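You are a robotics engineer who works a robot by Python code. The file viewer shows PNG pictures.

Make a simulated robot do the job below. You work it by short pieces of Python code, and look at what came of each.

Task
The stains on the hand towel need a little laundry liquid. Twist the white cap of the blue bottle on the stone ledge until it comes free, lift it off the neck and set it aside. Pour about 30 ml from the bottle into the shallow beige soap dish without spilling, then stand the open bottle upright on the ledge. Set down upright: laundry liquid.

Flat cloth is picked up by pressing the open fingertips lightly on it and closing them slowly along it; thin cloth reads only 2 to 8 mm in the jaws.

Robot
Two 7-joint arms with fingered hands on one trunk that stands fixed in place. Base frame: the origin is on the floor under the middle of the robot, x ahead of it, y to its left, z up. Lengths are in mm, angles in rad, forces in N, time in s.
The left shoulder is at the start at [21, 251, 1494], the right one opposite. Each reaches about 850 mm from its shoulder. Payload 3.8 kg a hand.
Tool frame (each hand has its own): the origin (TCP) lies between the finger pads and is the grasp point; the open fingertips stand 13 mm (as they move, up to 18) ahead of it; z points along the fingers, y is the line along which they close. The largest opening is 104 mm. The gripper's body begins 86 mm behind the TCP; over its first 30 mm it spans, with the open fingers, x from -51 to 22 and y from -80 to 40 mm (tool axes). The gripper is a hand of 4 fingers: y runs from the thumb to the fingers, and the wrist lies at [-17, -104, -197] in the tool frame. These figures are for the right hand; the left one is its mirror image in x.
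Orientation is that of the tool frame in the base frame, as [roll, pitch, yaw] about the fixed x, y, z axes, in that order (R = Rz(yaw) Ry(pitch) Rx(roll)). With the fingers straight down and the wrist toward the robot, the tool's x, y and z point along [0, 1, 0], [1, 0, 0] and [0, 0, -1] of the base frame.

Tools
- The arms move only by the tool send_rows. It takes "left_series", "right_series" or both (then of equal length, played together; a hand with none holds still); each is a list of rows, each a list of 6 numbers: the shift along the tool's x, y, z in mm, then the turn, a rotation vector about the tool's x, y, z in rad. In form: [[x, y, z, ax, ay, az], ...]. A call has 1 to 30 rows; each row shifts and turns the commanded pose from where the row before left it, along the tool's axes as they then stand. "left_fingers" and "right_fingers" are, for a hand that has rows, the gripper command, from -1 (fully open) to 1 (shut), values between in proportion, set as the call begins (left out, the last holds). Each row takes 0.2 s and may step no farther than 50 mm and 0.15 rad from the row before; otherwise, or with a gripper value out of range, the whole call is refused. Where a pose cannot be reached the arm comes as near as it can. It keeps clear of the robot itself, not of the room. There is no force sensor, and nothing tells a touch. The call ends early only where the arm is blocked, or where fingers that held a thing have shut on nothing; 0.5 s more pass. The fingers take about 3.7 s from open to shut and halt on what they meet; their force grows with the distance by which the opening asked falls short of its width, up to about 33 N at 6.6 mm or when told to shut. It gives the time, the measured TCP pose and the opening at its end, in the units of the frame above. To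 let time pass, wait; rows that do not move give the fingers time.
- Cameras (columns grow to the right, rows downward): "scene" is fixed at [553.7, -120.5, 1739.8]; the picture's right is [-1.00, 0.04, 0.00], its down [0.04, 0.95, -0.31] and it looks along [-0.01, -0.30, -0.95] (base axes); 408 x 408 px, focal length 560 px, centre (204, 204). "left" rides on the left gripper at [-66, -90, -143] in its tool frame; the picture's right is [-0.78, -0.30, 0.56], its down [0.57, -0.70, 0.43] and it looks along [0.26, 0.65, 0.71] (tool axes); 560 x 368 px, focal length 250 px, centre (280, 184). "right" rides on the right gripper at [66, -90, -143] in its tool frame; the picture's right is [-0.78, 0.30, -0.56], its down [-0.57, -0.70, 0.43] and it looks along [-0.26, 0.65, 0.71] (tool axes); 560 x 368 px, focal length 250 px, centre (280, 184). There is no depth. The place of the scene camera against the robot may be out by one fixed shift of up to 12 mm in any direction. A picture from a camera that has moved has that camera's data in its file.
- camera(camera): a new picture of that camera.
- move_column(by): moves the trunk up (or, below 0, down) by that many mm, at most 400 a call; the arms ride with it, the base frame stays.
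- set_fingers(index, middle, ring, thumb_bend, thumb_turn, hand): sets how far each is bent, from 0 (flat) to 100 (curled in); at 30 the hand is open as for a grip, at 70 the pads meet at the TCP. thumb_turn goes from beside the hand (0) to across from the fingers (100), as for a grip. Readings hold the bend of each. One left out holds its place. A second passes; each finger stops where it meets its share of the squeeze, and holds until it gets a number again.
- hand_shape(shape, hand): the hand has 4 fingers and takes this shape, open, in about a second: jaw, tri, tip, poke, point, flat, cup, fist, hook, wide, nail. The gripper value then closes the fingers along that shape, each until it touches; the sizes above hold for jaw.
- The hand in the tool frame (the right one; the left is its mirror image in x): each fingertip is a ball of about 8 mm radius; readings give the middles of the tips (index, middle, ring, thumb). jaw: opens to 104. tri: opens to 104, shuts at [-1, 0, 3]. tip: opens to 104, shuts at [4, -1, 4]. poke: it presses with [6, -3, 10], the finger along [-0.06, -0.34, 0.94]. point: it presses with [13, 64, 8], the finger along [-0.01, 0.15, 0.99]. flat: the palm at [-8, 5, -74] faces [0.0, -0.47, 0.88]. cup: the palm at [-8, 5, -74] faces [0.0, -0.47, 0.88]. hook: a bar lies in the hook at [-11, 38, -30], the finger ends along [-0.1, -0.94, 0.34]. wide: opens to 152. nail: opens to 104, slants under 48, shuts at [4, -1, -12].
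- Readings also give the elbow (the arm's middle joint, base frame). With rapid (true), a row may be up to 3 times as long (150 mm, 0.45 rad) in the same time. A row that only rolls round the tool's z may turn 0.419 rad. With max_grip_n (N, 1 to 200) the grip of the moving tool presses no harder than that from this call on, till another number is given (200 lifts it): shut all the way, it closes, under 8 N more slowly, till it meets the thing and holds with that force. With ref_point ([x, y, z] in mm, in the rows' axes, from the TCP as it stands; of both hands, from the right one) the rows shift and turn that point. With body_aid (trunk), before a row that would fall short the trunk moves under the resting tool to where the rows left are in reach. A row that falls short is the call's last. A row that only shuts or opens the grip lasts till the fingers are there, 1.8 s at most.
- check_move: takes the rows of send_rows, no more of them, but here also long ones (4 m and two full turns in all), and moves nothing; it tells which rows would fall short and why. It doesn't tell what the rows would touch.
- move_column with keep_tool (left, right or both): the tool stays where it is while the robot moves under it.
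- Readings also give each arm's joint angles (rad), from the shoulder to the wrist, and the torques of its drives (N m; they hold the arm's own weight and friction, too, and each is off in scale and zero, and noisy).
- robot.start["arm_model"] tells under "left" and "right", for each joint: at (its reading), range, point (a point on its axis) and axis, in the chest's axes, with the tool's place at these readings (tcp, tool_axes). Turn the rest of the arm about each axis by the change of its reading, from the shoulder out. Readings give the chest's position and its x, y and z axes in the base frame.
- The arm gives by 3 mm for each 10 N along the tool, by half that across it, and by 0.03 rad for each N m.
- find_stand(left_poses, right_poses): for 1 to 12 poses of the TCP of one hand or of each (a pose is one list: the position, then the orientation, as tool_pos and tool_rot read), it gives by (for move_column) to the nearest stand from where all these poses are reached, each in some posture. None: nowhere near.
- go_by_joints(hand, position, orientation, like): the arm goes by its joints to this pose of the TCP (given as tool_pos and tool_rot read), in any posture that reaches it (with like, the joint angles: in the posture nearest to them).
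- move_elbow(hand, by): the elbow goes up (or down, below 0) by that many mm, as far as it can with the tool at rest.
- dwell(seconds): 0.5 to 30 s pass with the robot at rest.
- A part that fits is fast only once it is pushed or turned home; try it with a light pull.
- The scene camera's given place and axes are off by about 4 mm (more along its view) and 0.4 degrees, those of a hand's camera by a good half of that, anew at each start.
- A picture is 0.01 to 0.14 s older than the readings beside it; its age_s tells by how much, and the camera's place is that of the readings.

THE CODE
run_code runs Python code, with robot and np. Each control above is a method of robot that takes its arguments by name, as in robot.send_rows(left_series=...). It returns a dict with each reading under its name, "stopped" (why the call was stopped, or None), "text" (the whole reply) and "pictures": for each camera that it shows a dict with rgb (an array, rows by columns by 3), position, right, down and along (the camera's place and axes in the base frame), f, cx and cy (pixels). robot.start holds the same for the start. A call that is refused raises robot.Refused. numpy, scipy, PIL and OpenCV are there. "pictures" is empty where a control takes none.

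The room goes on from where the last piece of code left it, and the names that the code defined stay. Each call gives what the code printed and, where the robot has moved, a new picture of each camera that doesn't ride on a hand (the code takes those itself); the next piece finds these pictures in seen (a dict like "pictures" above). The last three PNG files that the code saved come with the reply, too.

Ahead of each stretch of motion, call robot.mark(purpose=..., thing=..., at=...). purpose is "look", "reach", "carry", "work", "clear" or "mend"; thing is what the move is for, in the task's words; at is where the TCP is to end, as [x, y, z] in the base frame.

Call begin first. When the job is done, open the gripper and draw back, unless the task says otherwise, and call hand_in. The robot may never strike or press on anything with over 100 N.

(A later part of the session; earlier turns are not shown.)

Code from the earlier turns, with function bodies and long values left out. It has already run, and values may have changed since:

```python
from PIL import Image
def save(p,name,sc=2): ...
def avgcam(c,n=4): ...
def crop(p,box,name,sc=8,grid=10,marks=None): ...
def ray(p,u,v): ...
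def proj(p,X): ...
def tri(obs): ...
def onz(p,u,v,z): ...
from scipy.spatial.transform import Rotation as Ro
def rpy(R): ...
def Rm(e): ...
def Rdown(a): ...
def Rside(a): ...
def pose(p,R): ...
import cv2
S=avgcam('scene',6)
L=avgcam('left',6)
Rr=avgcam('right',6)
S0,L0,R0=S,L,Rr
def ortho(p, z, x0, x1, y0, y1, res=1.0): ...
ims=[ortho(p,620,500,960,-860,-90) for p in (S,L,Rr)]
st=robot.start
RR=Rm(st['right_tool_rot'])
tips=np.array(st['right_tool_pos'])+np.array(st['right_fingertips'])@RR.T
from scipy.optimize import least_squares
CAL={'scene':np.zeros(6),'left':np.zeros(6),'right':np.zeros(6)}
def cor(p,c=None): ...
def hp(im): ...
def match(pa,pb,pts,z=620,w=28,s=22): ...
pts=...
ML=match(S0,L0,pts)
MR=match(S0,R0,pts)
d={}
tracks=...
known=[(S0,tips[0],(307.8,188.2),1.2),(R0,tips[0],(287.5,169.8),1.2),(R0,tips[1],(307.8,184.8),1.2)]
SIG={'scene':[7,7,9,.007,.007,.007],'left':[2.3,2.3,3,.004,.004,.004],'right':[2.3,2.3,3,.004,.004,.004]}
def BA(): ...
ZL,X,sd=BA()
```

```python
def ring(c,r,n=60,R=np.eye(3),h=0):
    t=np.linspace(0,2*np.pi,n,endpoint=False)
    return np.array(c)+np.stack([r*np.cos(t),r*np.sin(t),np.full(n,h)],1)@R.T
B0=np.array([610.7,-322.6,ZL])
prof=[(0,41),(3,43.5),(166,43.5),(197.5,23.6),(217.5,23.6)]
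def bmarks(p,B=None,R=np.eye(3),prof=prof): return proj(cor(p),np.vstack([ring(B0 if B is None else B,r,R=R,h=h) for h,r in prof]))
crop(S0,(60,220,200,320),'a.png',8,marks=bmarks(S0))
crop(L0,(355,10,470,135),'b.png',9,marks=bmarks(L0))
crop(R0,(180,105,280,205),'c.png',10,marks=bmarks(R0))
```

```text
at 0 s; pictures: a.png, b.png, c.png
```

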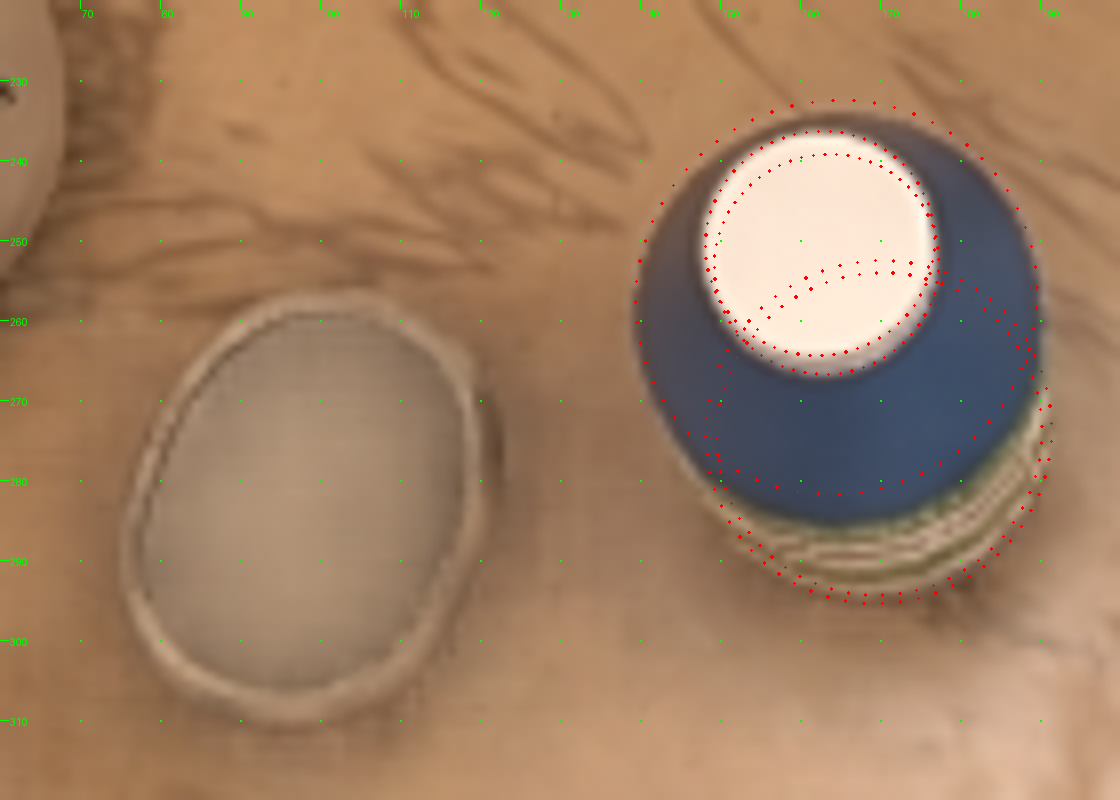

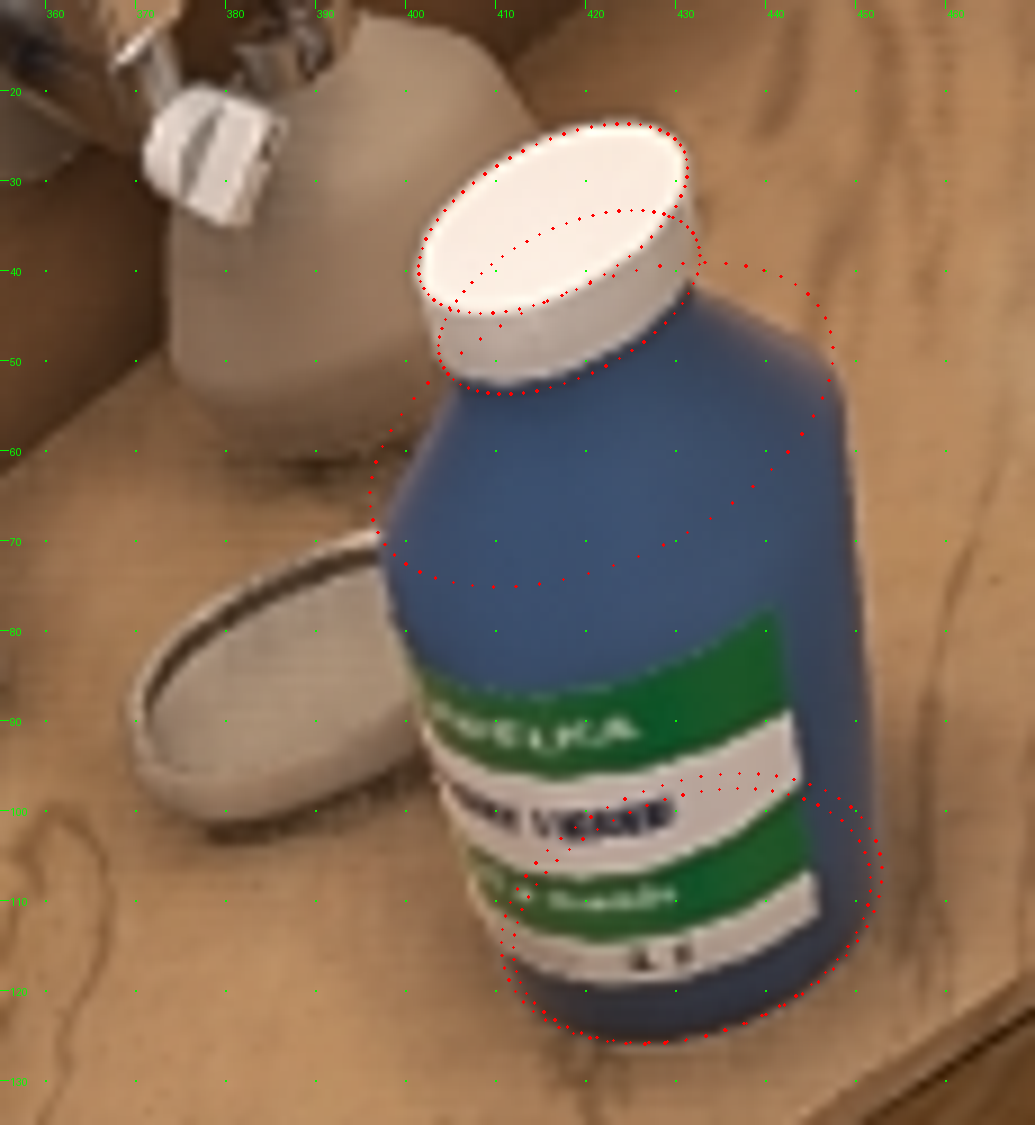

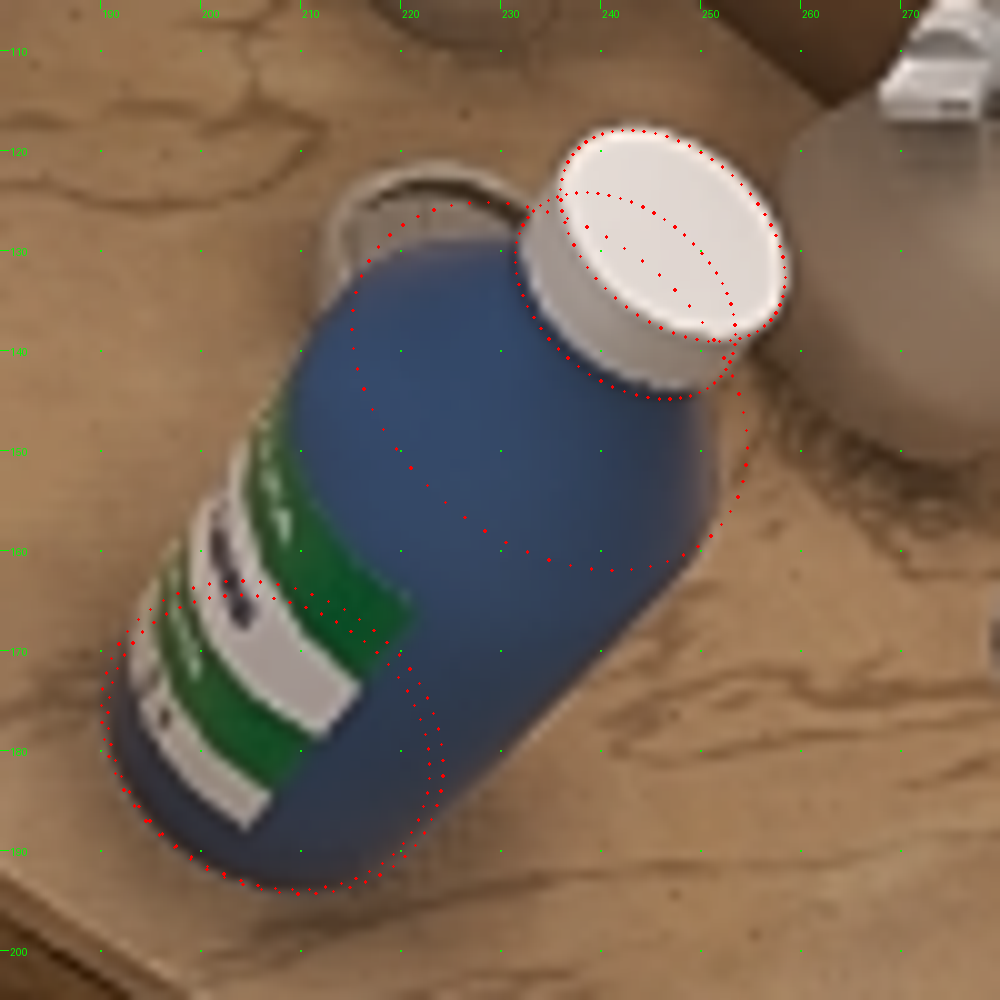

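```python
prof=[(0,40.5),(3,43.3),(154,43.3),(198.5,23.6),(217.5,23.6)]
AM=robot.start['arm_model']
def rotv(a,t):
    a=np.array(a)/np.linalg.norm(a);K=np.array([[0,-a[2],a[1]],[a[2],0,-a[0]],[-a[1],a[0],0]]);return np.eye(3)+np.sin(t)*K+(1-np.cos(t))*K@K
def chest_of(s): return np.array(s['chest position']),np.array(s['chest axes']).T
def fk(h,q,ch,full=False):
    m=AM[h];R=np.eye(3);t=np.zeros(3);pts=[];axs=[]
    for i in range(7):
        p=np.array(m['point'][i]);Ri=rotv(m['axis'][i],q[i]-m['at'][i])
        pts.append(R@p+t);axs.append(R@np.array(m['axis'][i]))
        t=t+R@(p-Ri@p);R=R@Ri
    P_=R@np.array(m['tcp'])+t;Rt=R@np.array(m['tool_axes']).T
    c,Rc=ch
    if full: return c+Rc@P_,Rc@Rt,c+np.array(pts)@Rc.T,np.array(axs)@Rc.T
    return c+Rc@P_,Rc@Rt
def ik(h,p,R,ch,q0,it=100,center=0.05):
    rg=np.array(AM[h]['range']);q=np.array(q0,float);mid=rg.mean(1);half=(rg[:,1]-rg[:,0])/2
    for k in range(it):
        P_,Rt,pts,axs=fk(h,q,ch,True)
        e=np.concatenate([(p-P_)/300,Ro.from_matrix(R@Rt.T).as_rotvec()])
        J=np.vstack([np.cross(axs,P_-pts).T/300,axs.T])
        Ji=J.T@np.linalg.inv(J@J.T+1e-3*np.eye(6))
        dq=Ji@e
        if k<it-15: dq+=(np.eye(7)-np.linalg.pinv(J)@J)@(-center*((q-mid)/half)**3)
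        dq*=min(1,0.3/(np.abs(dq).max()+1e-9)); q=np.clip(q+dq,rg[:,0]+.02,rg[:,1]-.02)
    return q,np.linalg.norm(e[:3])*300,np.linalg.norm(e[3:]),pts
for h in ('left','right'): print(fk(h,st[h+'_joint angles'],chest_of(st))[0],st[h+'_tool_pos'])
Sc=cor(S0)
print('dish',[onz(Sc,u,v,ZL+20) for u,v in [(97.7,283),(75,288),(120.3,277),(102,256),(96,310)]])
print('dispenser',[onz(Sc,u,v,z) for u,v,z in [(68,232,ZL+50),(45,208,ZL+70),(41,264,ZL+40),(61,231.5,ZL+160),(52,245,740)]])
print('rail',[onz(Sc,u,v,z) for u,v,z in [(25,200,800),(33,50,800),(0,120,1000)]])
DISH=onz(Sc,97.7,283,ZL+20)
def pourpose(app,pd,th,hg=95,dz=-15,clear=12,lipxy=None):
    # app: approach heading, pd: pour heading, th tilt (deg)
    R=Rside(app);d=np.array([np.cos(np.radians(pd)),np.sin(np.radians(pd)),0]);ax=np.cross([0,0,1],d);T=rotv(ax,np.radians(th))
    lip=np.array([0,0,214])+20*d; tcp=np.array([0,0,hg])-dz*R[:,2]; low=min((T@(43.5*d))[2],(T@(43.5*d+[0,0,155]))[2]-20)
    base=np.array([*(DISH[:2] if lipxy is None else lipxy),0])-T@lip; base[2]=ZL+clear-low
    return base+T@tcp,T@R
for app,pd in [(0,0),(20,20),(35,35),(50,50),(10,50),(0,60),(30,70)]:
    ps=[pose(*pourpose(app,pd,t)) for t in (40,60,80)]
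    print(app,pd,np.round(ps[1][:3]),robot.find_stand(right_poses=ps)['by'])
```

```text
[ 295.559  -30.785 1031.619] [298.3, -32.3, 1029.2]
[ 340.037 -372.044 1020.963] [341.4, -372.9, 1019.3]
dish [array([ 752.282, -306.418,  636.534]), array([ 796.673, -298.21 ,  636.534]), array([ 707.857, -316.67 ,  636.534]), array([ 744.712, -360.369,  636.534]), array([ 754.589, -253.815,  636.534])]
dispenser [array([ 807.201, -404.482,  666.534]), array([ 849.143, -449.427,  686.534]), array([ 860.07 , -344.459,  656.534]), array([ 793.369, -376.351,  776.534]), array([ 817.964, -361.365,  740.   ])]
rail [array([ 852.812, -429.593,  800.   ]), array([ 854.879, -731.906,  800.   ]), array([ 831.706, -486.161, 1000.   ])]
0 0 [ 647. -306.  701.] -500.0
20 20 [ 653. -343.  701.] -500.0
35 35 [ 666. -367.  701.] -500.0
50 50 [ 684. -387.  701.] -500.0
10 50 [ 691. -395.  704.] -500.0
0 60 [ 709. -408.  707.] -600.0
30 70 [ 725. -411.  704.] -500.0
at 0 s; pictures: scene
```

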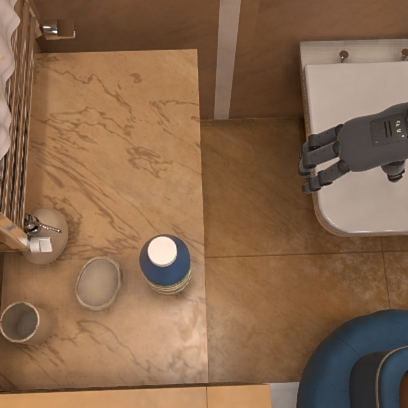

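```python
import time
t0=time.time()
WR=np.array([-17,-104,-197.])
def by_w(w):
    R=Rside(37); return robot.find_stand(right_poses=[pose(np.array(w)-R@WR,R)])['by']
for z in (600,750,950):
    print(z,[(x,by_w([x,-250,z])) for x in range(420,820,40)],time.time()-t0)
```

```text
600 [(420, -500.0), (460, -600.0), (500, -600.0), (540, -600.0), (580, -600.0), (620, -600.0), (660, -600.0), (700, None), (740, None), (780, None)] 1.650097131729126
750 [(420, -400.0), (460, -500.0), (500, -500.0), (540, -500.0), (580, -600.0), (620, -600.0), (660, -600.0), (700, -600.0), (740, -600.0), (780, None)] 3.2246196269989014
950 [(420, -300.0), (460, -300.0), (500, -400.0), (540, -400.0), (580, -500.0), (620, -500.0), (660, -600.0), (700, -600.0), (740, -600.0), (780, None)] 4.765859603881836
at 0 s; pictures: scene
```

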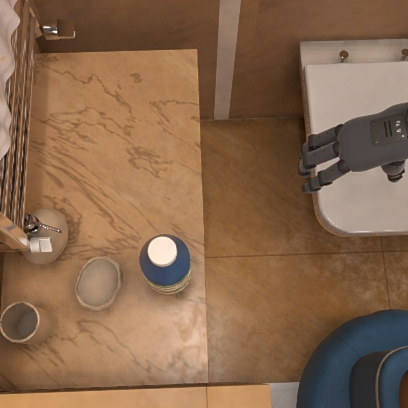

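```python
ch5=(chest_of(st)[0]+[0,0,-490],chest_of(st)[1])
qL0=np.array(st['left_joint angles']);qR0=np.array(st['right_joint angles'])
def yawrange(p,ch,q0,a0=-40):
    q,e,er,pts=ik('left',np.array(p,float),Rdown(a0),ch,q0); res=[]
    for sg in (-1,1):
        qq=q.copy();a=a0;el=pts[3]
        while abs(a-a0)<200:
            q2,e,er,pp=ik('left',np.array(p,float),Rdown(a+sg*10),ch,qq,it=22)
            if e>1 or er>.01: break
            a+=sg*10;qq=q2;el=pp[3]
        res.append((a,np.round(qq,2),np.round(el)))
    return res
for p in [(400,-150,860),(400,-150,920),(430,-180,900),(380,-100,900),(380,-50,900),(350,-140,900),(470,-190,900)]:
    r=yawrange(p,ch5,qL0); print(p); print('  ',r[0]);print('  ',r[1])
for app in (10,20,30,40):
    R=Rside(app); q,e,er,pts=ik('right',B0+[0,0,95]+15*R[:,2],R,ch5,qR0); print('grasp',app,q,round(e,1),pts[3],pts[5])
    for th in (45,70,90):
        p,R2=pourpose(app,app,th); q,e,er,pts=ik('right',p,R2,ch5,q); print('    pour',th,q,round(e,1),pts[3],pts[5])
```

```text
(400, -150, 860)
   (-150, array([ 1.53, -0.34, -1.19,  0.7 ,  1.89, -1.78, -1.48]), array([ 316.,  118., 1001.]))
   (30, array([ 1.7 , -0.35, -1.52,  1.34,  1.14, -1.97,  2.1 ]), array([ 310.,  111., 1043.]))
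(400, -150, 920)
   (-140, array([ 1.61, -0.28, -1.13,  0.8 ,  1.93, -1.73, -1.24]), array([ 322.,  135., 1028.]))
   (30, array([ 1.92, -0.35, -1.54,  1.28,  1.35, -1.92,  2.07]), array([ 295.,  111., 1105.]))
(430, -180, 900)
   (-120, array([ 1.57, -0.3 , -1.12,  0.77,  1.79, -1.54, -1.  ]), array([ 321.,  131., 1016.]))
   (10, array([ 1.75, -0.34, -1.45,  1.26,  1.07, -1.79,  1.69]), array([ 310.,  115., 1060.]))
(380, -100, 900)
   (-170, array([ 1.6 , -0.25, -1.22,  0.86,  2.03, -1.97, -1.65]), array([ 326.,  143., 1022.]))
   (60, array([ 2.01, -0.34, -1.71,  1.3 ,  1.72, -1.98,  2.58]), array([ 288.,  115., 1126.]))
(380, -50, 900)
   (-170, array([ 1.57, -0.07, -1.23,  1.09,  2.09, -1.96, -1.59]), array([ 340.,  199., 1013.]))
   (90, array([ 2.09, -0.29, -1.86,  1.25,  2.07, -1.99,  2.95]), array([ 287.,  131., 1144.]))
(350, -140, 900)
   (-170, array([ 1.6 , -0.35, -1.22,  0.84,  2.03, -1.93, -1.59]), array([ 314.,  115., 1023.]))
   (40, array([ 1.99, -0.38, -1.61,  1.4 ,  1.56, -1.94,  2.39]), array([ 285.,  103., 1121.]))
(470, -190, 900)
   (-100, array([ 1.57, -0.29, -1.1 ,  0.75,  1.64, -1.4 , -0.73]), array([ 322.,  133., 1016.]))
   (0, array([ 1.69, -0.34, -1.39,  1.14,  0.96, -1.66,  1.4 ]), array([ 313.,  116., 1043.]))
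grasp 10 [ 0.327 -0.381  0.557  1.469  0.114  0.027  0.938] 17.8 [ 141.782 -145.235  723.262] [ 413.543 -266.889  695.353]
    pour 45 [ 0.561 -0.078  0.077  1.443 -0.625 -1.158  1.596] 0.0 [ 216.343 -227.777  747.435] [ 499.208 -244.945  842.96 ]
    pour 70 [ 0.717 -0.011 -0.028  1.249 -0.58  -1.529  1.438] 0.0 [ 254.421 -246.527  780.338] [ 540.576 -237.653  866.763]
    pour 90 [ 0.97  -0.019 -0.06   0.795 -0.604 -1.653  1.362] 0.0 [ 303.045 -242.869  845.987] [ 600.404 -227.106  873.592]
grasp 20 [ 0.231 -0.206  0.361  1.5    0.239 -0.084  1.063] 0.0 [ 119.729 -194.991  701.265] [ 404.354 -286.525  694.751]
    pour 45 [ 0.546 -0.001  0.123  1.47  -0.381 -1.085  1.371] 0.0 [ 212.591 -254.022  743.646] [ 492.387 -289.825  842.97 ]
    pour 70 [ 0.689  0.093 -0.05   1.299 -0.395 -1.457  1.285] 0.0 [ 247.296 -279.231  774.884] [ 531.859 -275.461  866.768]
    pour 90 [ 0.916  0.076 -0.148  0.91  -0.449 -1.601  1.207] 0.0 [ 293.399 -270.938  830.938] [ 588.947 -254.685  873.594]
grasp 30 [ 0.184  0.035  0.183  1.492  0.551 -0.123  1.025] 0.0 [ 107.349 -267.535  692.968] [ 401.225 -322.906  694.753]
    pour 45 [ 0.551  0.146  0.086  1.434 -0.085 -1.036  1.219] 0.0 [ 212.06  -300.219  747.988] [ 493.459 -335.208  842.978]
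    pour 70 [ 0.693  0.238 -0.129  1.291 -0.151 -1.377  1.18 ] 0.0 [ 243.518 -322.937  780.876] [ 529.837 -314.207  866.772]
    pour 90 [ 0.907  0.208 -0.3    0.958 -0.214 -1.529  1.109] 0.0 [ 287.581 -308.851  830.484] [ 582.451 -283.833  873.597]
grasp 40 [ 0.187  0.338 -0.068  1.443  0.99  -0.052  0.926] 0.0 [ 105.835 -355.724  710.31 ] [ 404.461 -359.28   694.757]
    pour 45 [ 0.589  0.311  0.001  1.333  0.234 -0.96   1.076] 0.0 [ 215.257 -349.288  765.15 ] [ 502.395 -379.716  842.985]
    pour 70 [ 0.736  0.391 -0.256  1.224  0.119 -1.258  1.085] 0.0 [ 243.403 -366.696  800.017] [ 534.574 -352.716  866.775]
    pour 90 [ 0.943  0.343 -0.487  0.948  0.045 -1.413  1.03 ] 0.0 [ 285.301 -346.042  843.948] [ 581.113 -313.667  873.598]
at 0 s; pictures: none, as the robot has not moved
```

```python
c0,Rc0=chest_of(st)
for h,q in (('left',qL0),('right',qR0)):
    for dz in (-100,-200,-300,-350,-400):
        q,e,er,pts=ik(h,np.array(st[h+'_tool_pos']),Rdown(0),(c0+[0,0,dz],Rc0),q,it=25); print(h,dz,q,round(e,1),round(er,3),pts[3])
for app in (50,65,80):
    R=Rside(app); q,e,er,pts=ik('right',np.array([360,-110,780])+15*R[:,2],R,ch5,qR0); print('hold',app,q,round(e,1),pts[3],pts[5])
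```

```text
left -100 [ 0.232  0.026 -1.124  2.104 -0.38  -1.871  0.973] 0.0 0.0 [ 106.831  232.453 1082.944]
left -200 [ 0.081 -0.319 -0.936  2.238 -0.704 -1.987  0.462] 2.3 0.01 [ 62.311 127.148 998.188]
left -300 [ 0.195 -0.381 -0.88   2.279 -0.972 -1.987  0.074] 82.3 0.318 [ 95.    109.444 912.823]
left -350 [ 0.371 -0.381 -0.824  2.253 -1.154 -1.987 -0.175] 140.1 0.594 [144.407 110.453 880.17 ]
left -400 [ 0.703 -0.381 -0.719  2.132 -1.471 -1.987 -0.5  ] 216.1 0.994 [225.869 112.506 885.457]
right -100 [-0.471  1.045  0.064  2.282  0.533 -1.025  0.684] 0.0 0.0 [ -25.912 -530.467 1238.582]
right -200 [-0.516  1.177  0.375  2.443  0.805 -1.216  0.718] 0.0 0.0 [ -11.616 -552.493 1182.114]
right -300 [-0.406  1.297  0.633  2.482  1.139 -1.418  0.735] 0.0 0.0 [  14.776 -565.788 1120.705]
right -350 [-0.293  1.382  0.695  2.451  1.303 -1.496  0.751] 0.0 0.0 [  30.33  -570.86  1097.915]
right -400 [-0.182  1.49   0.729  2.388  1.458 -1.54   0.761] 0.0 0.0 [  41.286 -573.561 1084.209]
hold 50 [-0.568 -0.049 -0.244  2.372  0.174 -0.263  1.231] 0.0 [-128.864 -227.584  718.365] [ 163.261 -181.924  763.209]
hold 65 [-0.447  0.257 -0.217  2.35   0.617 -0.311  1.11 ] 0.0 [ -89.484 -326.593  709.763] [ 188.583 -230.397  763.215]
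hold 80 [-0.271  0.634 -0.326  2.266  1.145 -0.204  0.913] 0.0 [ -23.979 -433.984  741.478] [ 225.591 -270.666  763.223]
at 0 s; pictures: none, as the robot has not moved
```

```python
LOG=[]
def show(r,keys=('tool_pos','tool_rot','grip_width','joint angles','joint torques','elbow'),hs=('left','right')):
    global cur
    cur=r; LOG.append({k:v for k,v in r.items() if k not in('pictures','text')})
    print('t',r['t'],'stopped',r['stopped'],'chest',r['chest position'])
    for h in hs: print(h,*[f"{k}={r[h+'_'+k]}" for k in keys])
robot.mark(purpose='reach',thing='blue bottle of laundry liquid',at=[623,-315,712])
r=robot.move_column(by=-160,keep_tool='both'); show(r)
if r['stopped'] is None:
    r=robot.move_column(by=-320); show(r)
print(r['text'])
```

```text
t 0.7 stopped None chest [3.0, -2.2, 1482.2]
left tool_pos=[298.3, -32.4, 1029.4] tool_rot=[3.142, -0.001, 1.569] grip_width=103.9 joint angles=[0.187, 0.12, -1.183, 1.916, -0.38, -1.62, 1.133] joint torques=[5.55, -5.75, 2.09, 6.22, -0.72, 0.28, 0.04] elbow=[89.8, 261.1, 1169.5]
right tool_pos=[341.9, -372.9, 1019.2] tool_rot=[-3.139, -0.003, 1.572] grip_width=103.8 joint angles=[-0.405, 0.883, -0.115, 2.065, 0.379, -0.862, 0.6] joint torques=[2.77, 7.44, 5.51, 5.44, -0.15, 0.87, 0.08] elbow=[-33.2, -498.6, 1280.2]
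t 5.0 stopped None chest [46.6, -0.3, 1162.4]
left tool_pos=[290.1, -31.5, 686.3] tool_rot=[-3.049, -0.003, 1.57] grip_width=103.9 joint angles=[0.241, 0.138, -1.243, 1.934, -0.367, -1.655, 1.189] joint torques=[4.29, -5.54, 1.33, 5.57, -0.54, 0.37, 0.1] elbow=[112.7, 265.5, 843.4]
right tool_pos=[340.4, -372.8, 698.9] tool_rot=[-3.139, -0.003, 1.57] grip_width=103.8 joint angles=[-0.497, 0.771, 0.061, 2.168, 0.367, -0.857, 0.489] joint torques=[1.74, 5.4, 4.24, 5.38, -0.2, 1.08, -0.02] elbow=[-42.1, -475.3, 957.7]
t: 5.0
left_tool_pos: [290.1, -31.5, 686.3]
left_tool_rot: [-3.049, -0.003, 1.57]
left_grip_width: 103.9
left_shape: jaw
left_bend: [30.0, 30.0, 30.0, 30.0, 98.0]
left_fingertips: [[-12.4, 58.5, 2.8], [10.9, 59.9, 4.2], [34.8, 60.1, 0.6], [-0.7, -59.8, 1.2]]
left_joint angles: [0.241, 0.138, -1.243, 1.934, -0.367, -1.655, 1.189]
left_joint torques: [4.29, -5.54, 1.33, 5.57, -0.54, 0.37, 0.1]
left_elbow: [112.7, 265.5, 843.4]
right_tool_pos: [340.4, -372.8, 698.9]
right_tool_rot: [-3.139, -0.003, 1.57]
right_grip_width: 103.8
right_shape: jaw
right_bend: [30.0, 30.0, 30.0, 30.0, 98.0]
right_fingertips: [[12.6, 58.6, 3.0], [-10.9, 60.0, 3.8], [-34.6, 60.3, -0.3], [-0.1, -59.7, 0.8]]
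right_joint angles: [-0.497, 0.771, 0.061, 2.168, 0.367, -0.857, 0.489]
right_joint torques: [1.74, 5.4, 4.24, 5.38, -0.2, 1.08, -0.02]
right_elbow: [-42.1, -475.3, 957.7]
trunk travel left (down, up): [-314.0, 442.0]
chest position: [46.6, -0.3, 1162.4]
chest axes: [[0.9928, 0.0002, -0.1197], [0.0, 1.0, 0.0012], [0.1197, -0.0012, 0.9928]]
at 5 s; pictures: scene
```

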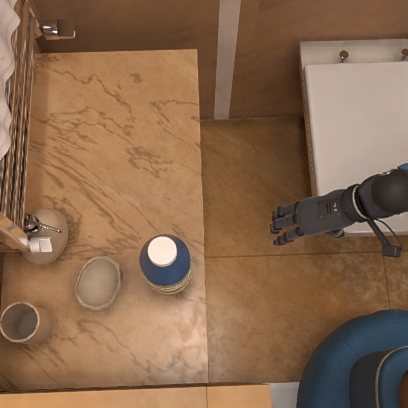

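```python
def cam(c,n=3):
    p=avgcam(c,n); p['name']=c; return p
def tp(h,r=None):
    r=cur if r is None else r
    return np.array(r[h+'_tool_pos']),Rm(r[h+'_tool_rot'])
def rows_from(p,R,poses):
    rows=[]
    for p2,R2 in poses:
        rows.append([float(v) for v in list(R.T@(p2-p))+list(Ro.from_matrix(R.T@R2).as_rotvec())]); p,R=p2,R2
    return rows
def ease(n,k=0.6):
    t=np.arange(1,n+1)/n; return (1-k)*t+k*(3*t**2-2*t**3)
def slerp(R1,R2,s): return R1@Ro.from_rotvec(s*Ro.from_matrix(R1.T@R2).as_rotvec()).as_matrix()
def bez(ps,s):
    ps=[np.array(p,float) for p in ps]
    while len(ps)>1: ps=[a+(b-a)*s for a,b in zip(ps,ps[1:])]
    return ps[0]
def path(ps,R1,R2,n): return [(bez(ps,s),slerp(R1,R2,s)) for s in ease(n)]
R=Rside(32); G=B0+[0,0,95]+15*R[:,2]
print(robot.find_stand(right_poses=[pose(G,R)])['text'])
for t in (40,60,80,90): print(t,robot.find_stand(right_poses=[pose(*pourpose(32,32,t))])['text'])
p,Rc=tp('right'); print(robot.check_move(right_series=rows_from(p,Rc,path([p,G-110*R[:,2]],Rc,R,16)+[(G-50*R[:,2],R),(G,R)]))['text'])
for a in (-150,-100,-50,0,40): print(a,robot.find_stand(left_poses=[pose([370,-120,890],Rdown(a))])['text'])
L1=cam('left');R1=cam('right');save(L1,'a.png');save(R1,'b.png')
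```

```text
by: -100.0
40 by: -100.0
60 by: -100.0
80 by: -100.0
90 by: -200.0
every row is in reach
right fingertips at the last pose, as now bent (base frame): [[658.0, -362.0, 726.0], [659.0, -362.0, 703.0], [656.0, -364.0, 679.0], [593.0, -262.0, 714.0]]
-150 by: -100.0
-100 by: 0.0
-50 by: 0.0
0 by: 0.0
40 by: 0.0
at 5 s; pictures: scene, a.png, b.png
```

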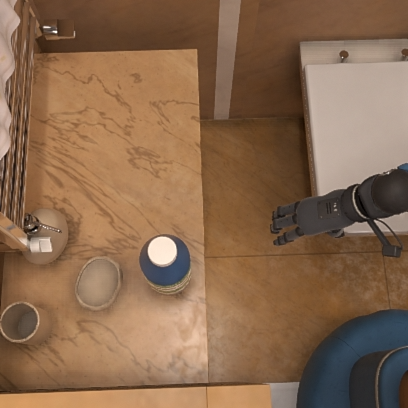

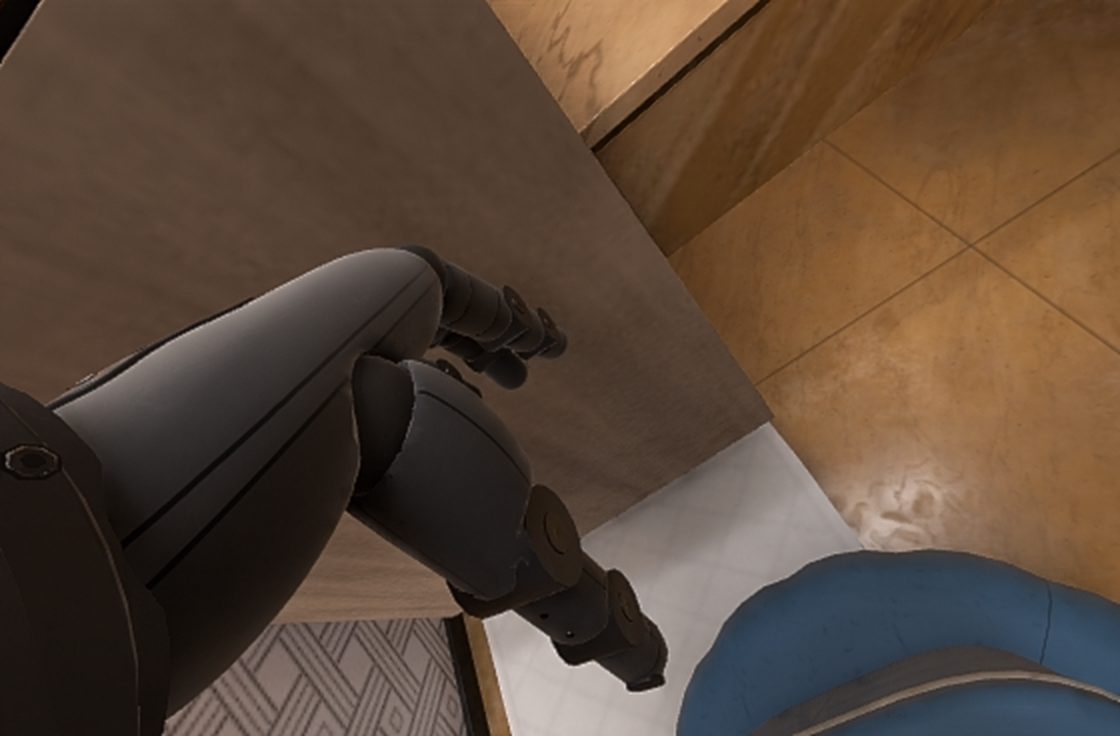

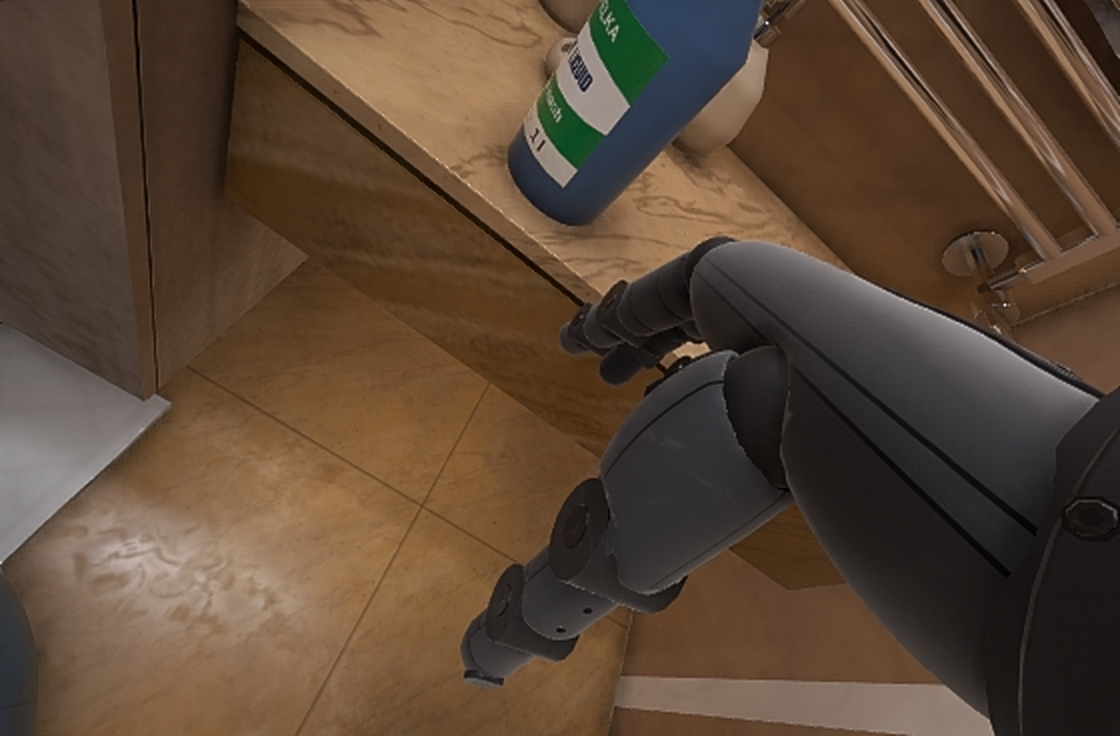

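```python
ch=chest_of(cur); qL=np.array(cur['left_joint angles']); qR=np.array(cur['right_joint angles'])
for p in [(370,-120,900),(370,-120,950),(380,-80,930),(400,-60,950),(420,-130,980),(400,-100,1000)]:
    r=yawrange(p,ch,qL); print(p); print('  ',r[0]);print('  ',r[1])
q=qR
for th in (30,45,70,90,100):
    p,R2=pourpose(32,32,th); q,e,er,pts=ik('right',p,R2,ch,q); print('    pour',th,q,round(e,1),pts[3],pts[5])
crop(R1,(230,0,400,130),'a.png',7,marks=bmarks(R1,prof=prof))
crop(R1,(60,0,300,270),'b.png',4)
crop(R0,(60,130,300,368),'c.png',4)
```

```text
(370, -120, 900)
   (-190, array([ 1.45, -0.33, -1.44,  0.96,  1.86, -1.89, -1.95]), array([ 353.,  120., 1094.]))
   (-10, array([ 1.11, -0.11, -1.39,  1.94,  0.38, -1.98,  1.43]), array([334., 188., 993.]))
(370, -120, 950)
   (-200, array([ 1.58, -0.38, -1.45,  0.93,  1.95, -1.99, -2.06]), array([ 352.,  106., 1132.]))
   (40, array([ 1.79, -0.36, -1.68,  1.59,  1.34, -1.98,  2.58]), array([ 355.,  112., 1188.]))
(380, -80, 930)
   (-240, array([ 1.75, -0.37, -1.77,  1.11,  1.99, -1.99, -2.7 ]), array([ 355.,  110., 1173.]))
   (-10, array([ 1.29,  0.02, -1.4 ,  2.07,  0.59, -1.96,  1.54]), array([ 364.,  228., 1040.]))
(400, -60, 950)
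   (-240, array([ 1.82, -0.31, -1.8 ,  1.13,  2.04, -1.99, -2.75]), array([ 361.,  126., 1194.]))
   (70, array([ 1.87, -0.27, -1.78,  1.5 ,  1.64, -1.97,  2.93]), array([ 364.,  139., 1210.]))
(420, -130, 980)
   (-170, array([ 1.59, -0.35, -1.28,  0.76,  1.91, -1.89, -1.75]), array([ 358.,  116., 1140.]))
   (40, array([ 1.81, -0.35, -1.62,  1.41,  1.27, -1.99,  2.38]), array([ 355.,  113., 1195.]))
(400, -100, 1000)
   (-180, array([ 1.62, -0.25, -1.31,  0.98,  2.  , -1.95, -1.76]), array([ 370.,  146., 1146.]))
   (60, array([ 1.99, -0.35, -1.71,  1.4 ,  1.64, -1.98,  2.72]), array([ 345.,  113., 1243.]))
    pour 30 [ 0.48   0.097  0.181  1.085  0.177 -0.302  1.072] 0.0 [ 205.301 -285.685  871.65 ] [ 491.313 -346.305  808.802]
    pour 45 [ 0.464  0.147  0.098  1.214 -0.063 -0.614  1.233] 0.0 [ 200.352 -299.191  871.318] [ 494.624 -344.23   842.975]
    pour 70 [ 0.583  0.214 -0.1    1.13  -0.213 -0.998  1.26 ] 0.0 [ 232.343 -314.597  891.864] [ 530.244 -321.971  866.766]
    pour 90 [ 0.807  0.187 -0.278  0.813 -0.288 -1.196  1.232] 0.0 [ 288.93  -300.867  933.221] [ 581.763 -289.778  873.59 ]
    pour 100 [ 0.996  0.129 -0.388  0.508 -0.298 -1.234  1.223] 0.0 [ 329.175 -279.473  976.648] [ 613.195 -270.136  883.505]
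at 5 s; pictures: a.png, b.png, c.png
```

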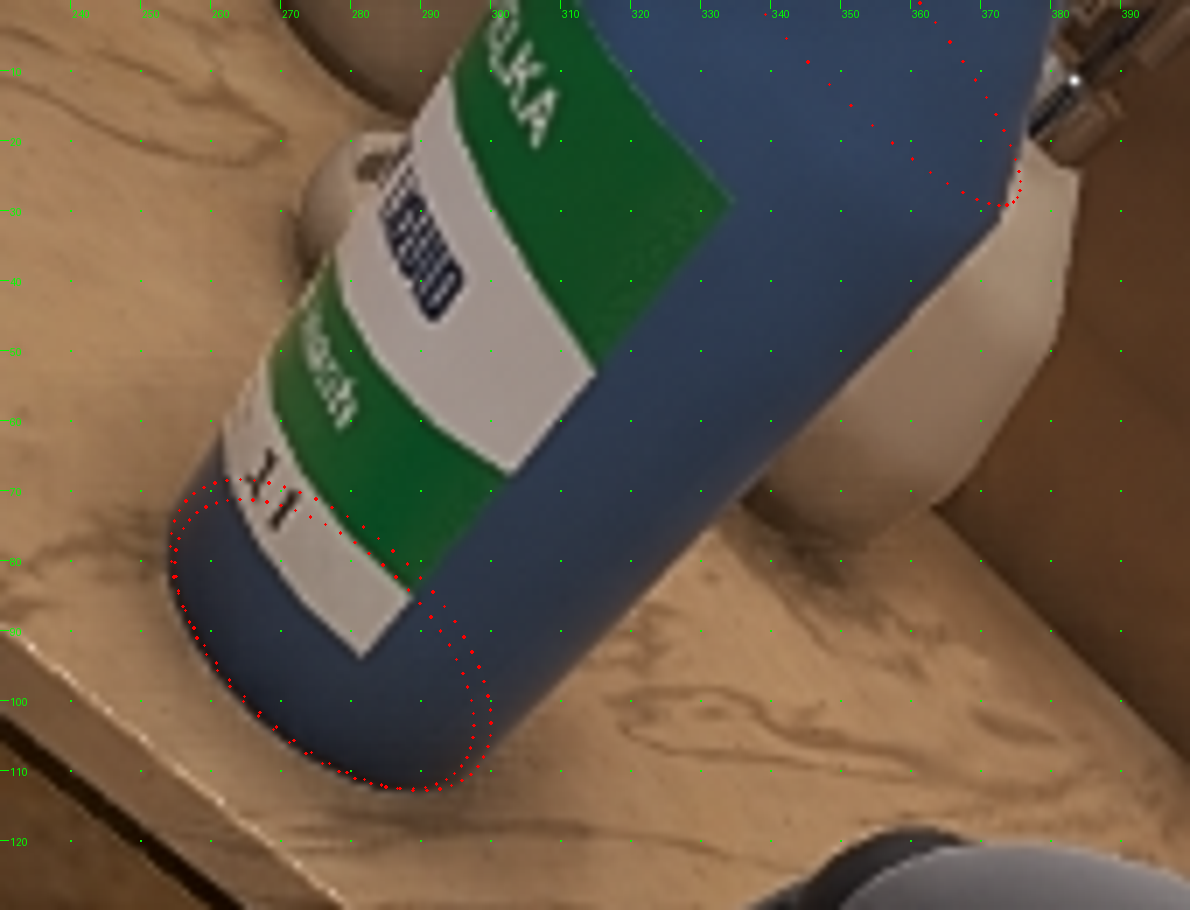

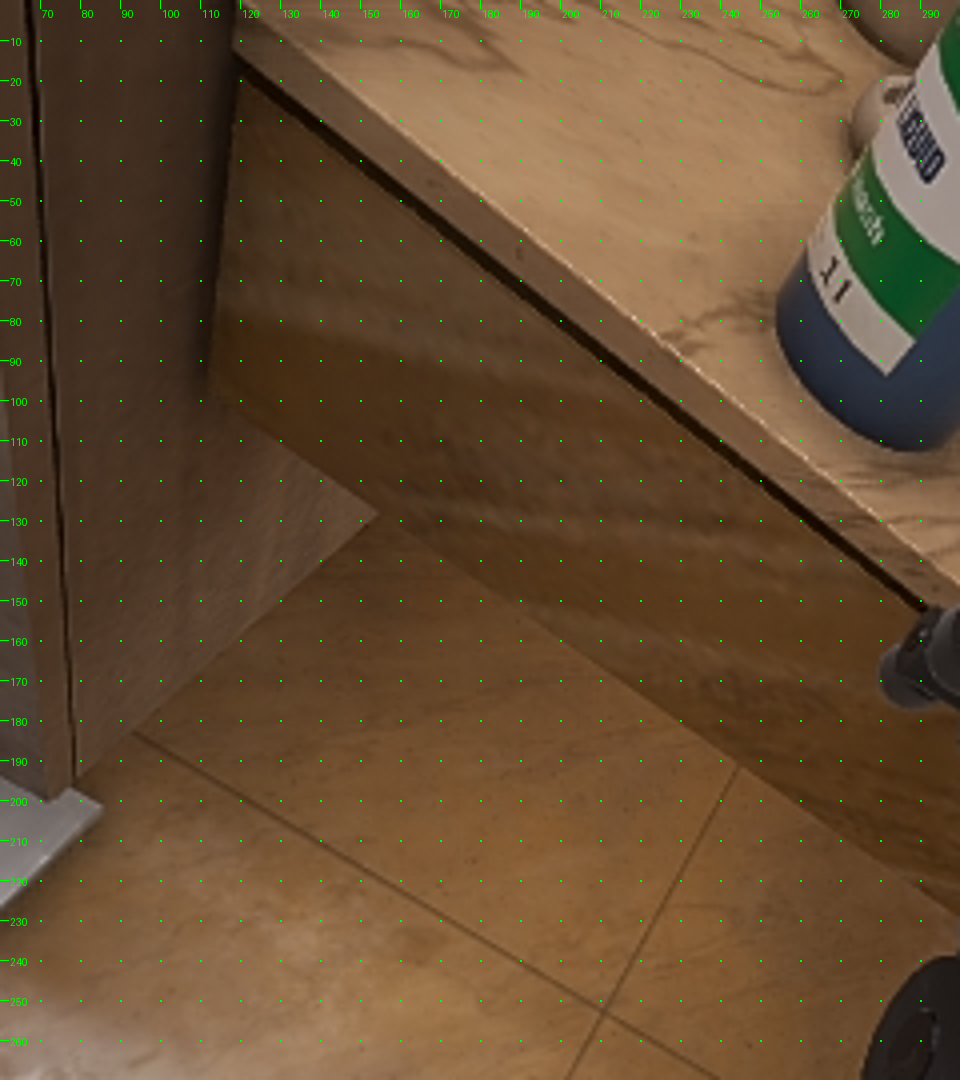

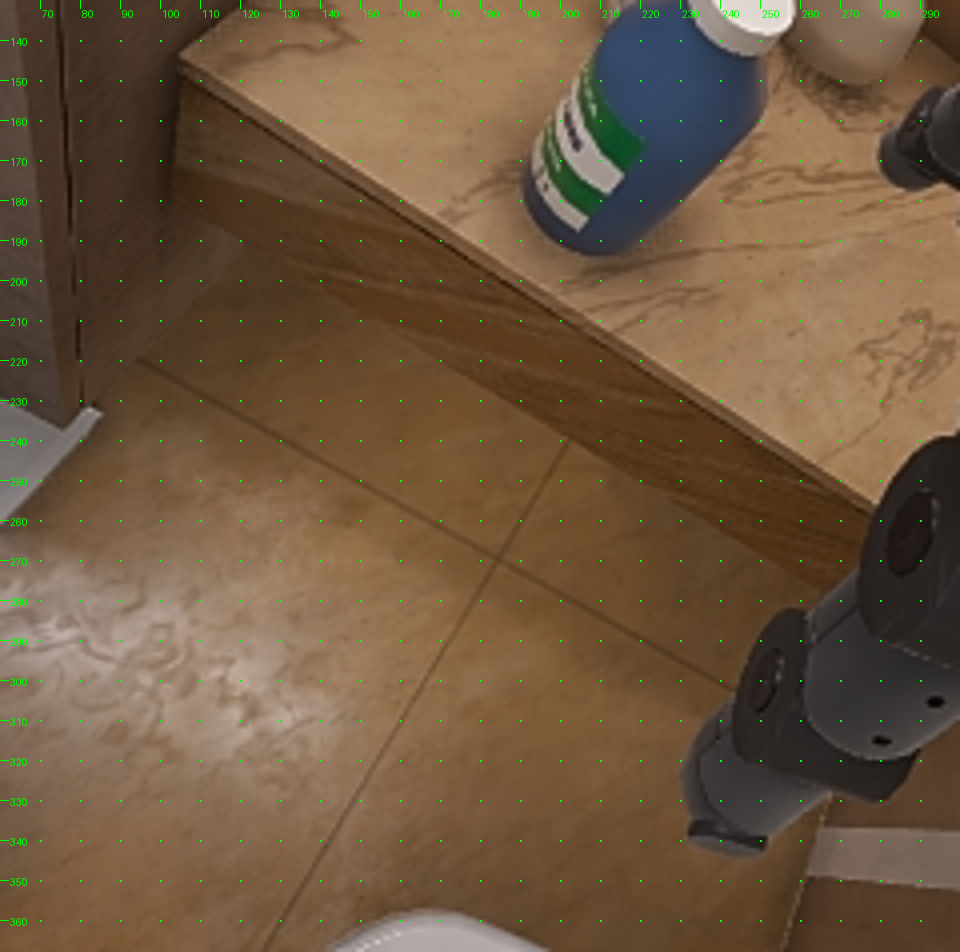

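```python
tracks+=[([(L0,441.3,77.5),(R0,221.2,165),(R1,334.8,28.2)],'free',0.5),
([(L0,445.8,111.8),(R0,204.3,187.9),(R1,281.4,93.9)],'free',0.4),
([(L0,442.7,88.8),(R0,216,173.2),(R1,315,53)],'free',0.4),
([(L0,443.9,97.2),(R0,212,178.6),(R1,303.1,67.6)],'free',0.4),
([(R0,184.3,269.8),(R1,211,253.2),(S0,382.5,251.6),(L0,498.5,191)],'free',0.7)]
ZL,X,sd=BA(); print(np.hstack([X,sd])[-10:])
B0=np.array([*X[-10][:2],ZL]); print(B0,X[-10][2]-ZL)
pl,Rl=tp('left')
def leftpath(C,a0,n=18):
    return [(bez([pl,[pl[0]+10,pl[1],C[2]+20],np.array(C)+[0,0,50]],s),Rdown(a0*s)@slerp(Rdown(0).T@Rl,np.eye(3),s)) for s in ease(n,.4)]
for C,a0,a1 in [((380,-110,950),-170,40),((390,-90,960),-180,40)]:
    ps=leftpath(C,a0,8)+[(np.array(C,float),Rdown(a)) for a in np.arange(a0,a1+1,20)]
    print(C,robot.check_move(left_series=rows_from(pl,Rl,ps))['text'])
```

```text
cost 8168.800857596511 147 ledge z 445.6143467799144 4.6982497200955855
{'scene': array([  7.155,   8.052, -93.559,   0.006,  -0.05 ,   0.022]), 'left': array([  1.065, -22.806, -60.51 ,  -0.077,  -0.016,   0.009]), 'right': array([ -8.856, -10.543,  -2.708,  -0.064,   0.017,   0.019])}
[[  669.567  -352.281   767.209     2.679     1.472     2.637]
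 [ 1018.391  -242.808   586.969     5.391     2.042     4.443]
 [  483.568   -89.469   818.291     1.929     1.357     2.398]
 [  596.415   -90.543   810.662     2.397     1.442     2.455]
 [  585.707 -1018.235   445.608     3.667     5.526     4.699]
 [  548.434  -331.799   749.536     1.89      1.057     1.467]
 [  541.125  -332.044   650.526     2.106     1.076     1.814]
 [  547.383  -332.654   717.277     1.864     1.04      1.491]
 [  544.028  -332.279   696.346     1.934     1.048     1.569]
 [  322.882  -334.65    652.814     1.596     1.197     3.44 ]]
[ 669.567 -352.281  445.614] 321.5950808689056
(380, -110, 950) left hand would fall short: row 1, 2, 3, 4, 5, 6, 7, 8 (row 1: the arm would meet the robot's body; short by 50.0 mm and 0.279 rad; another posture of the arm reaches the last pose; with body_aid the robot looks for a place from which the rows are in reach)
left fingertips at the last pose, as now bent (base frame): [[435.0, -89.0, 946.0], [425.0, -69.0, 945.0], [413.0, -48.0, 949.0], [326.0, -138.0, 949.0]]
(390, -90, 960) left hand would fall short: row 1, 2, 3, 4, 5, 6, 7 (row 1: the arm would meet the robot's body; short by 51.0 mm and 0.279 rad; another posture of the arm reaches the last pose; with body_aid the robot looks for a place from which the rows are in reach)
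left fingertips at the last pose, as now bent (base frame): [[441.0, -60.0, 956.0], [427.0, -41.0, 955.0], [412.0, -23.0, 959.0], [342.0, -127.0, 959.0]]
at 5 s; pictures: scene
```

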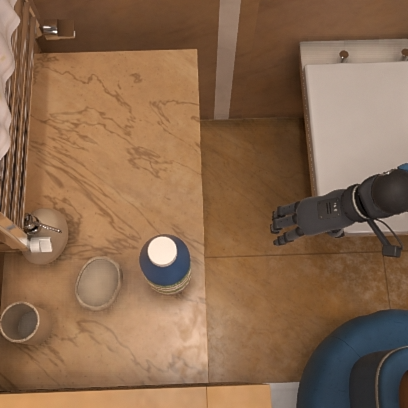

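```python
tracks.pop()
for n in CAL: CAL[n]=np.zeros(6)
ZL,X,sd=BA(); print(np.hstack([X,sd])[-9:])
B0=np.array([*X[-9][:2],ZL]); print(B0,X[-9][2]-ZL)
print([onz(cor(p),u,v,0) for p,u,v in [(R0,184.3,269.8),(R1,211,253.2),(S0,382.5,251.6),(L0,498.5,191)]])
def leftpath(C,a0,n,mid):
    return [(bez([pl,*mid,np.array(C)+[0,0,50]],s),Rdown(a0*s)@slerp(Rdown(0).T@Rl,np.eye(3),s)) for s in ease(n,.4)]
for C,a0,a1,mid in [((380,-110,950),-170,40,[[350,-10,730],[350,-20,950]]),((400,-100,960),-170,40,[[360,10,700],[340,-20,950]])]:
    ps=leftpath(C,a0,12,mid)+[(np.array(C,float),Rdown(a)) for a in np.arange(a0,a1+1,15)]
    print(C,robot.check_move(left_series=rows_from(pl,Rl,ps))['text'])
```

```text
cost 10.055545286446407 139 ledge z 614.1867337024051 2.691392773023556
{'scene': array([ 1.925,  3.738, -1.886, -0.007, -0.001, -0.005]), 'left': array([-1.386,  0.956,  0.817,  0.003,  0.001,  0.   ]), 'right': array([ 0.313,  0.913,  0.721, -0.001, -0.002, -0.001])}
[[ 612.085 -322.458  832.841    1.888    1.193    1.859]
 [ 877.234 -226.847  719.645    3.334    1.645    2.831]
 [ 454.276 -105.264  865.264    1.583    1.11     1.795]
 [ 547.872 -105.58   865.954    1.816    1.183    1.816]
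 [ 539.355 -843.735  614.187    2.665    3.443    2.693]
 [ 565.887 -326.13   751.361    1.853    1.008    1.4  ]
 [ 565.959 -326.906  646.056    2.092    1.027    1.675]
 [ 567.427 -327.146  717.265    1.844    0.989    1.408]
 [ 566.057 -326.99   694.613    1.919    0.998    1.471]]
[ 612.085 -322.458  614.187] 218.65428894016202
[array([ 565.173, -482.161,    0.   ]), array([ 565.975, -480.467,    0.   ]), array([ -29.646, -481.566,    0.   ]), array([ 563.31 , -485.037,    0.   ])]
(380, -110, 950) every row is in reach
left fingertips at the last pose, as now bent (base frame): [[431.0, -79.0, 946.0], [417.0, -61.0, 945.0], [402.0, -43.0, 949.0], [332.0, -147.0, 949.0]]
(400, -100, 960) every row is in reach
left fingertips at the last pose, as now bent (base frame): [[451.0, -69.0, 956.0], [437.0, -51.0, 955.0], [422.0, -33.0, 959.0], [352.0, -137.0, 959.0]]
at 5 s; pictures: scene
```

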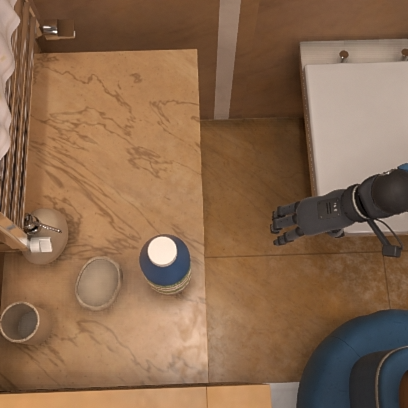

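```python
prof=[(0,40.5),(3,43.5),(154,43.5),(199.6,23.7),(218.6,23.7)]
HS=np.array([[12,59,3,10],[-11,60,4,10],[-35,60,0,10],[0,-60,1,11],[0,-58,-30,14],[12,60,-30,14],[-11,63,-30,14],[-38,61,-30,14],[8,30,-75,20],[-32,30,-75,20],[0,-45,-70,25],[-12,-25,-110,40],[-15,-70,-153,42],[-17,-104,-197,48],[66,-90,-143,30]],float)
def spheres(h,p,R):
    H=HS.copy()
    if h=='left': H[:,0]*=-1
    return p+H[:,:3]@R.T,H[:,3]
BOX={'vanity':([454,-106,0],[950,800,867]),'ledge':([539,-850,380],[950,-106,615]),'rail':([820,-850,720],[950,-345,1700]),'disp':([790,-450,610],[900,-345,790]),'wall':([-500,-1000,0],[950,-845,2500])}
def dbox(P_,b):
    return np.linalg.norm(np.maximum(0,np.maximum(np.array(b[0])-P_,P_-np.array(b[1]))),axis=-1)
def clear(h,ps):
    out={}
    for k,b in BOX.items():
        out[k]=round(min(float((dbox(spheres(h,p,R)[0],b)-HS[:,3]).min()) for p,R in ps))
    return out
C=np.array([385,-110,950.]);a0=-170;n=26
lp=leftpath(C,a0,n,[[338,-10,730],[335,-20,960]])
APP=32;RG=Rside(APP);HG=86
pr,Rr_=tp('right');PRE=B0+[0,0,HG]-78*RG[:,2]
rp=[(bez([pr,pr+[60,-20,15],PRE-70*RG[:,2]+[0,0,5],PRE],s),slerp(Rr_,RG,min(1,s*1.1))) for s in ease(n)]
print(clear('left',lp),clear('right',rp))
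lr,rr=rows_from(pl,Rl,lp),rows_from(pr,Rr_,rp)
print(np.linalg.norm(np.array(lr)[:,3:],axis=1).max(),np.linalg.norm(np.array(rr)[:,3:],axis=1).max())
print(robot.check_move(left_series=lr,right_series=rr)['text'])
```

```text
{'vanity': 49, 'ledge': 196, 'rail': 358, 'disp': 462, 'wall': 673} {'vanity': 195, 'ledge': 33, 'rail': 230, 'disp': 199, 'wall': 337}
0.13684246049309978 0.09922084640449284
every row is in reach
left fingertips at the last pose, as now bent (base frame): [[323.0, -106.0, 997.0], [326.0, -129.0, 996.0], [330.0, -153.0, 1000.0], [443.0, -97.0, 998.0]]
right fingertips at the last pose, as now bent (base frame): [[581.0, -411.0, 715.0], [582.0, -411.0, 692.0], [579.0, -414.0, 668.0], [516.0, -311.0, 702.0]]
at 5 s; pictures: scene
```

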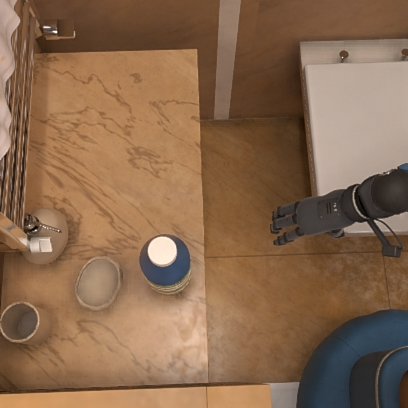

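```python
robot.mark(purpose='reach',thing='blue bottle of laundry liquid',at=[float(v) for v in B0+[0,0,HG]+16*RG[:,2]])
r=robot.send_rows(left_series=lr,right_series=rr); show(r)
print(r['text'][:300])
print(lp[-1][0],rpy(lp[-1][1]),rp[-1][0],rpy(rp[-1][1]))
S2=cam('scene');L2=cam('left');R2=cam('right');cur2=cur
def tipsw(h,r=None):
    r=cur if r is None else r
    p,R=tp(h,r); return p+np.array(r[h+'_fingertips'])@R.T
crop(S2,(120,150,408,408),'a.png',4,marks=proj(cor(S2),tipsw('right')))
save(L2,'b.png');crop(R2,(0,0,560,368),'c.png',2,grid=0,marks=bmarks(R2,prof=prof))
```

```text
t 11.4 stopped None chest [47.7, -0.9, 1165.5]
left tool_pos=[382.3, -107.2, 998.8] tool_rot=[3.138, -0.001, -1.39] grip_width=103.6 joint angles=[1.653, -0.152, -1.398, 1.159, 2.122, -1.742, -1.555] joint torques=[15.65, -0.72, 6.73, 0.37, 0.75, -0.12, 0.07] elbow=[378.8, 175.0, 1156.2]
right tool_pos=[546.7, -361.7, 702.1] tool_rot=[-2.848, -1.567, 0.265] grip_width=103.8 joint angles=[0.126, 0.534, -0.487, 1.136, 1.037, 0.661, 1.203] joint torques=[5.1, 5.92, 3.93, 5.13, -0.18, 1.48, -0.14] elbow=[92.8, -402.1, 877.2]
t: 11.4
left_tool_pos: [382.3, -107.2, 998.8]
left_tool_rot: [3.138, -0.001, -1.39]
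left_grip_width: 103.6
left_shape: jaw
left_bend: [30.0, 30.0, 30.0, 30.0, 98.0]
left_fingertips: [[-12.4, 58.5, 2.8], [10.9, 59.9, 4.2], [34.8, 60.1, 0.6], [-0.7, -59.8, 1.2]]
left_joint angles: [1.653, -0.152, -1.3
[ 385. -110. 1000.] [ 3.142  0.    -1.396] [ 545.937 -363.792  700.187] [-2.583 -1.571  0.   ]
at 11 s; pictures: scene, a.png, b.png, c.png
```

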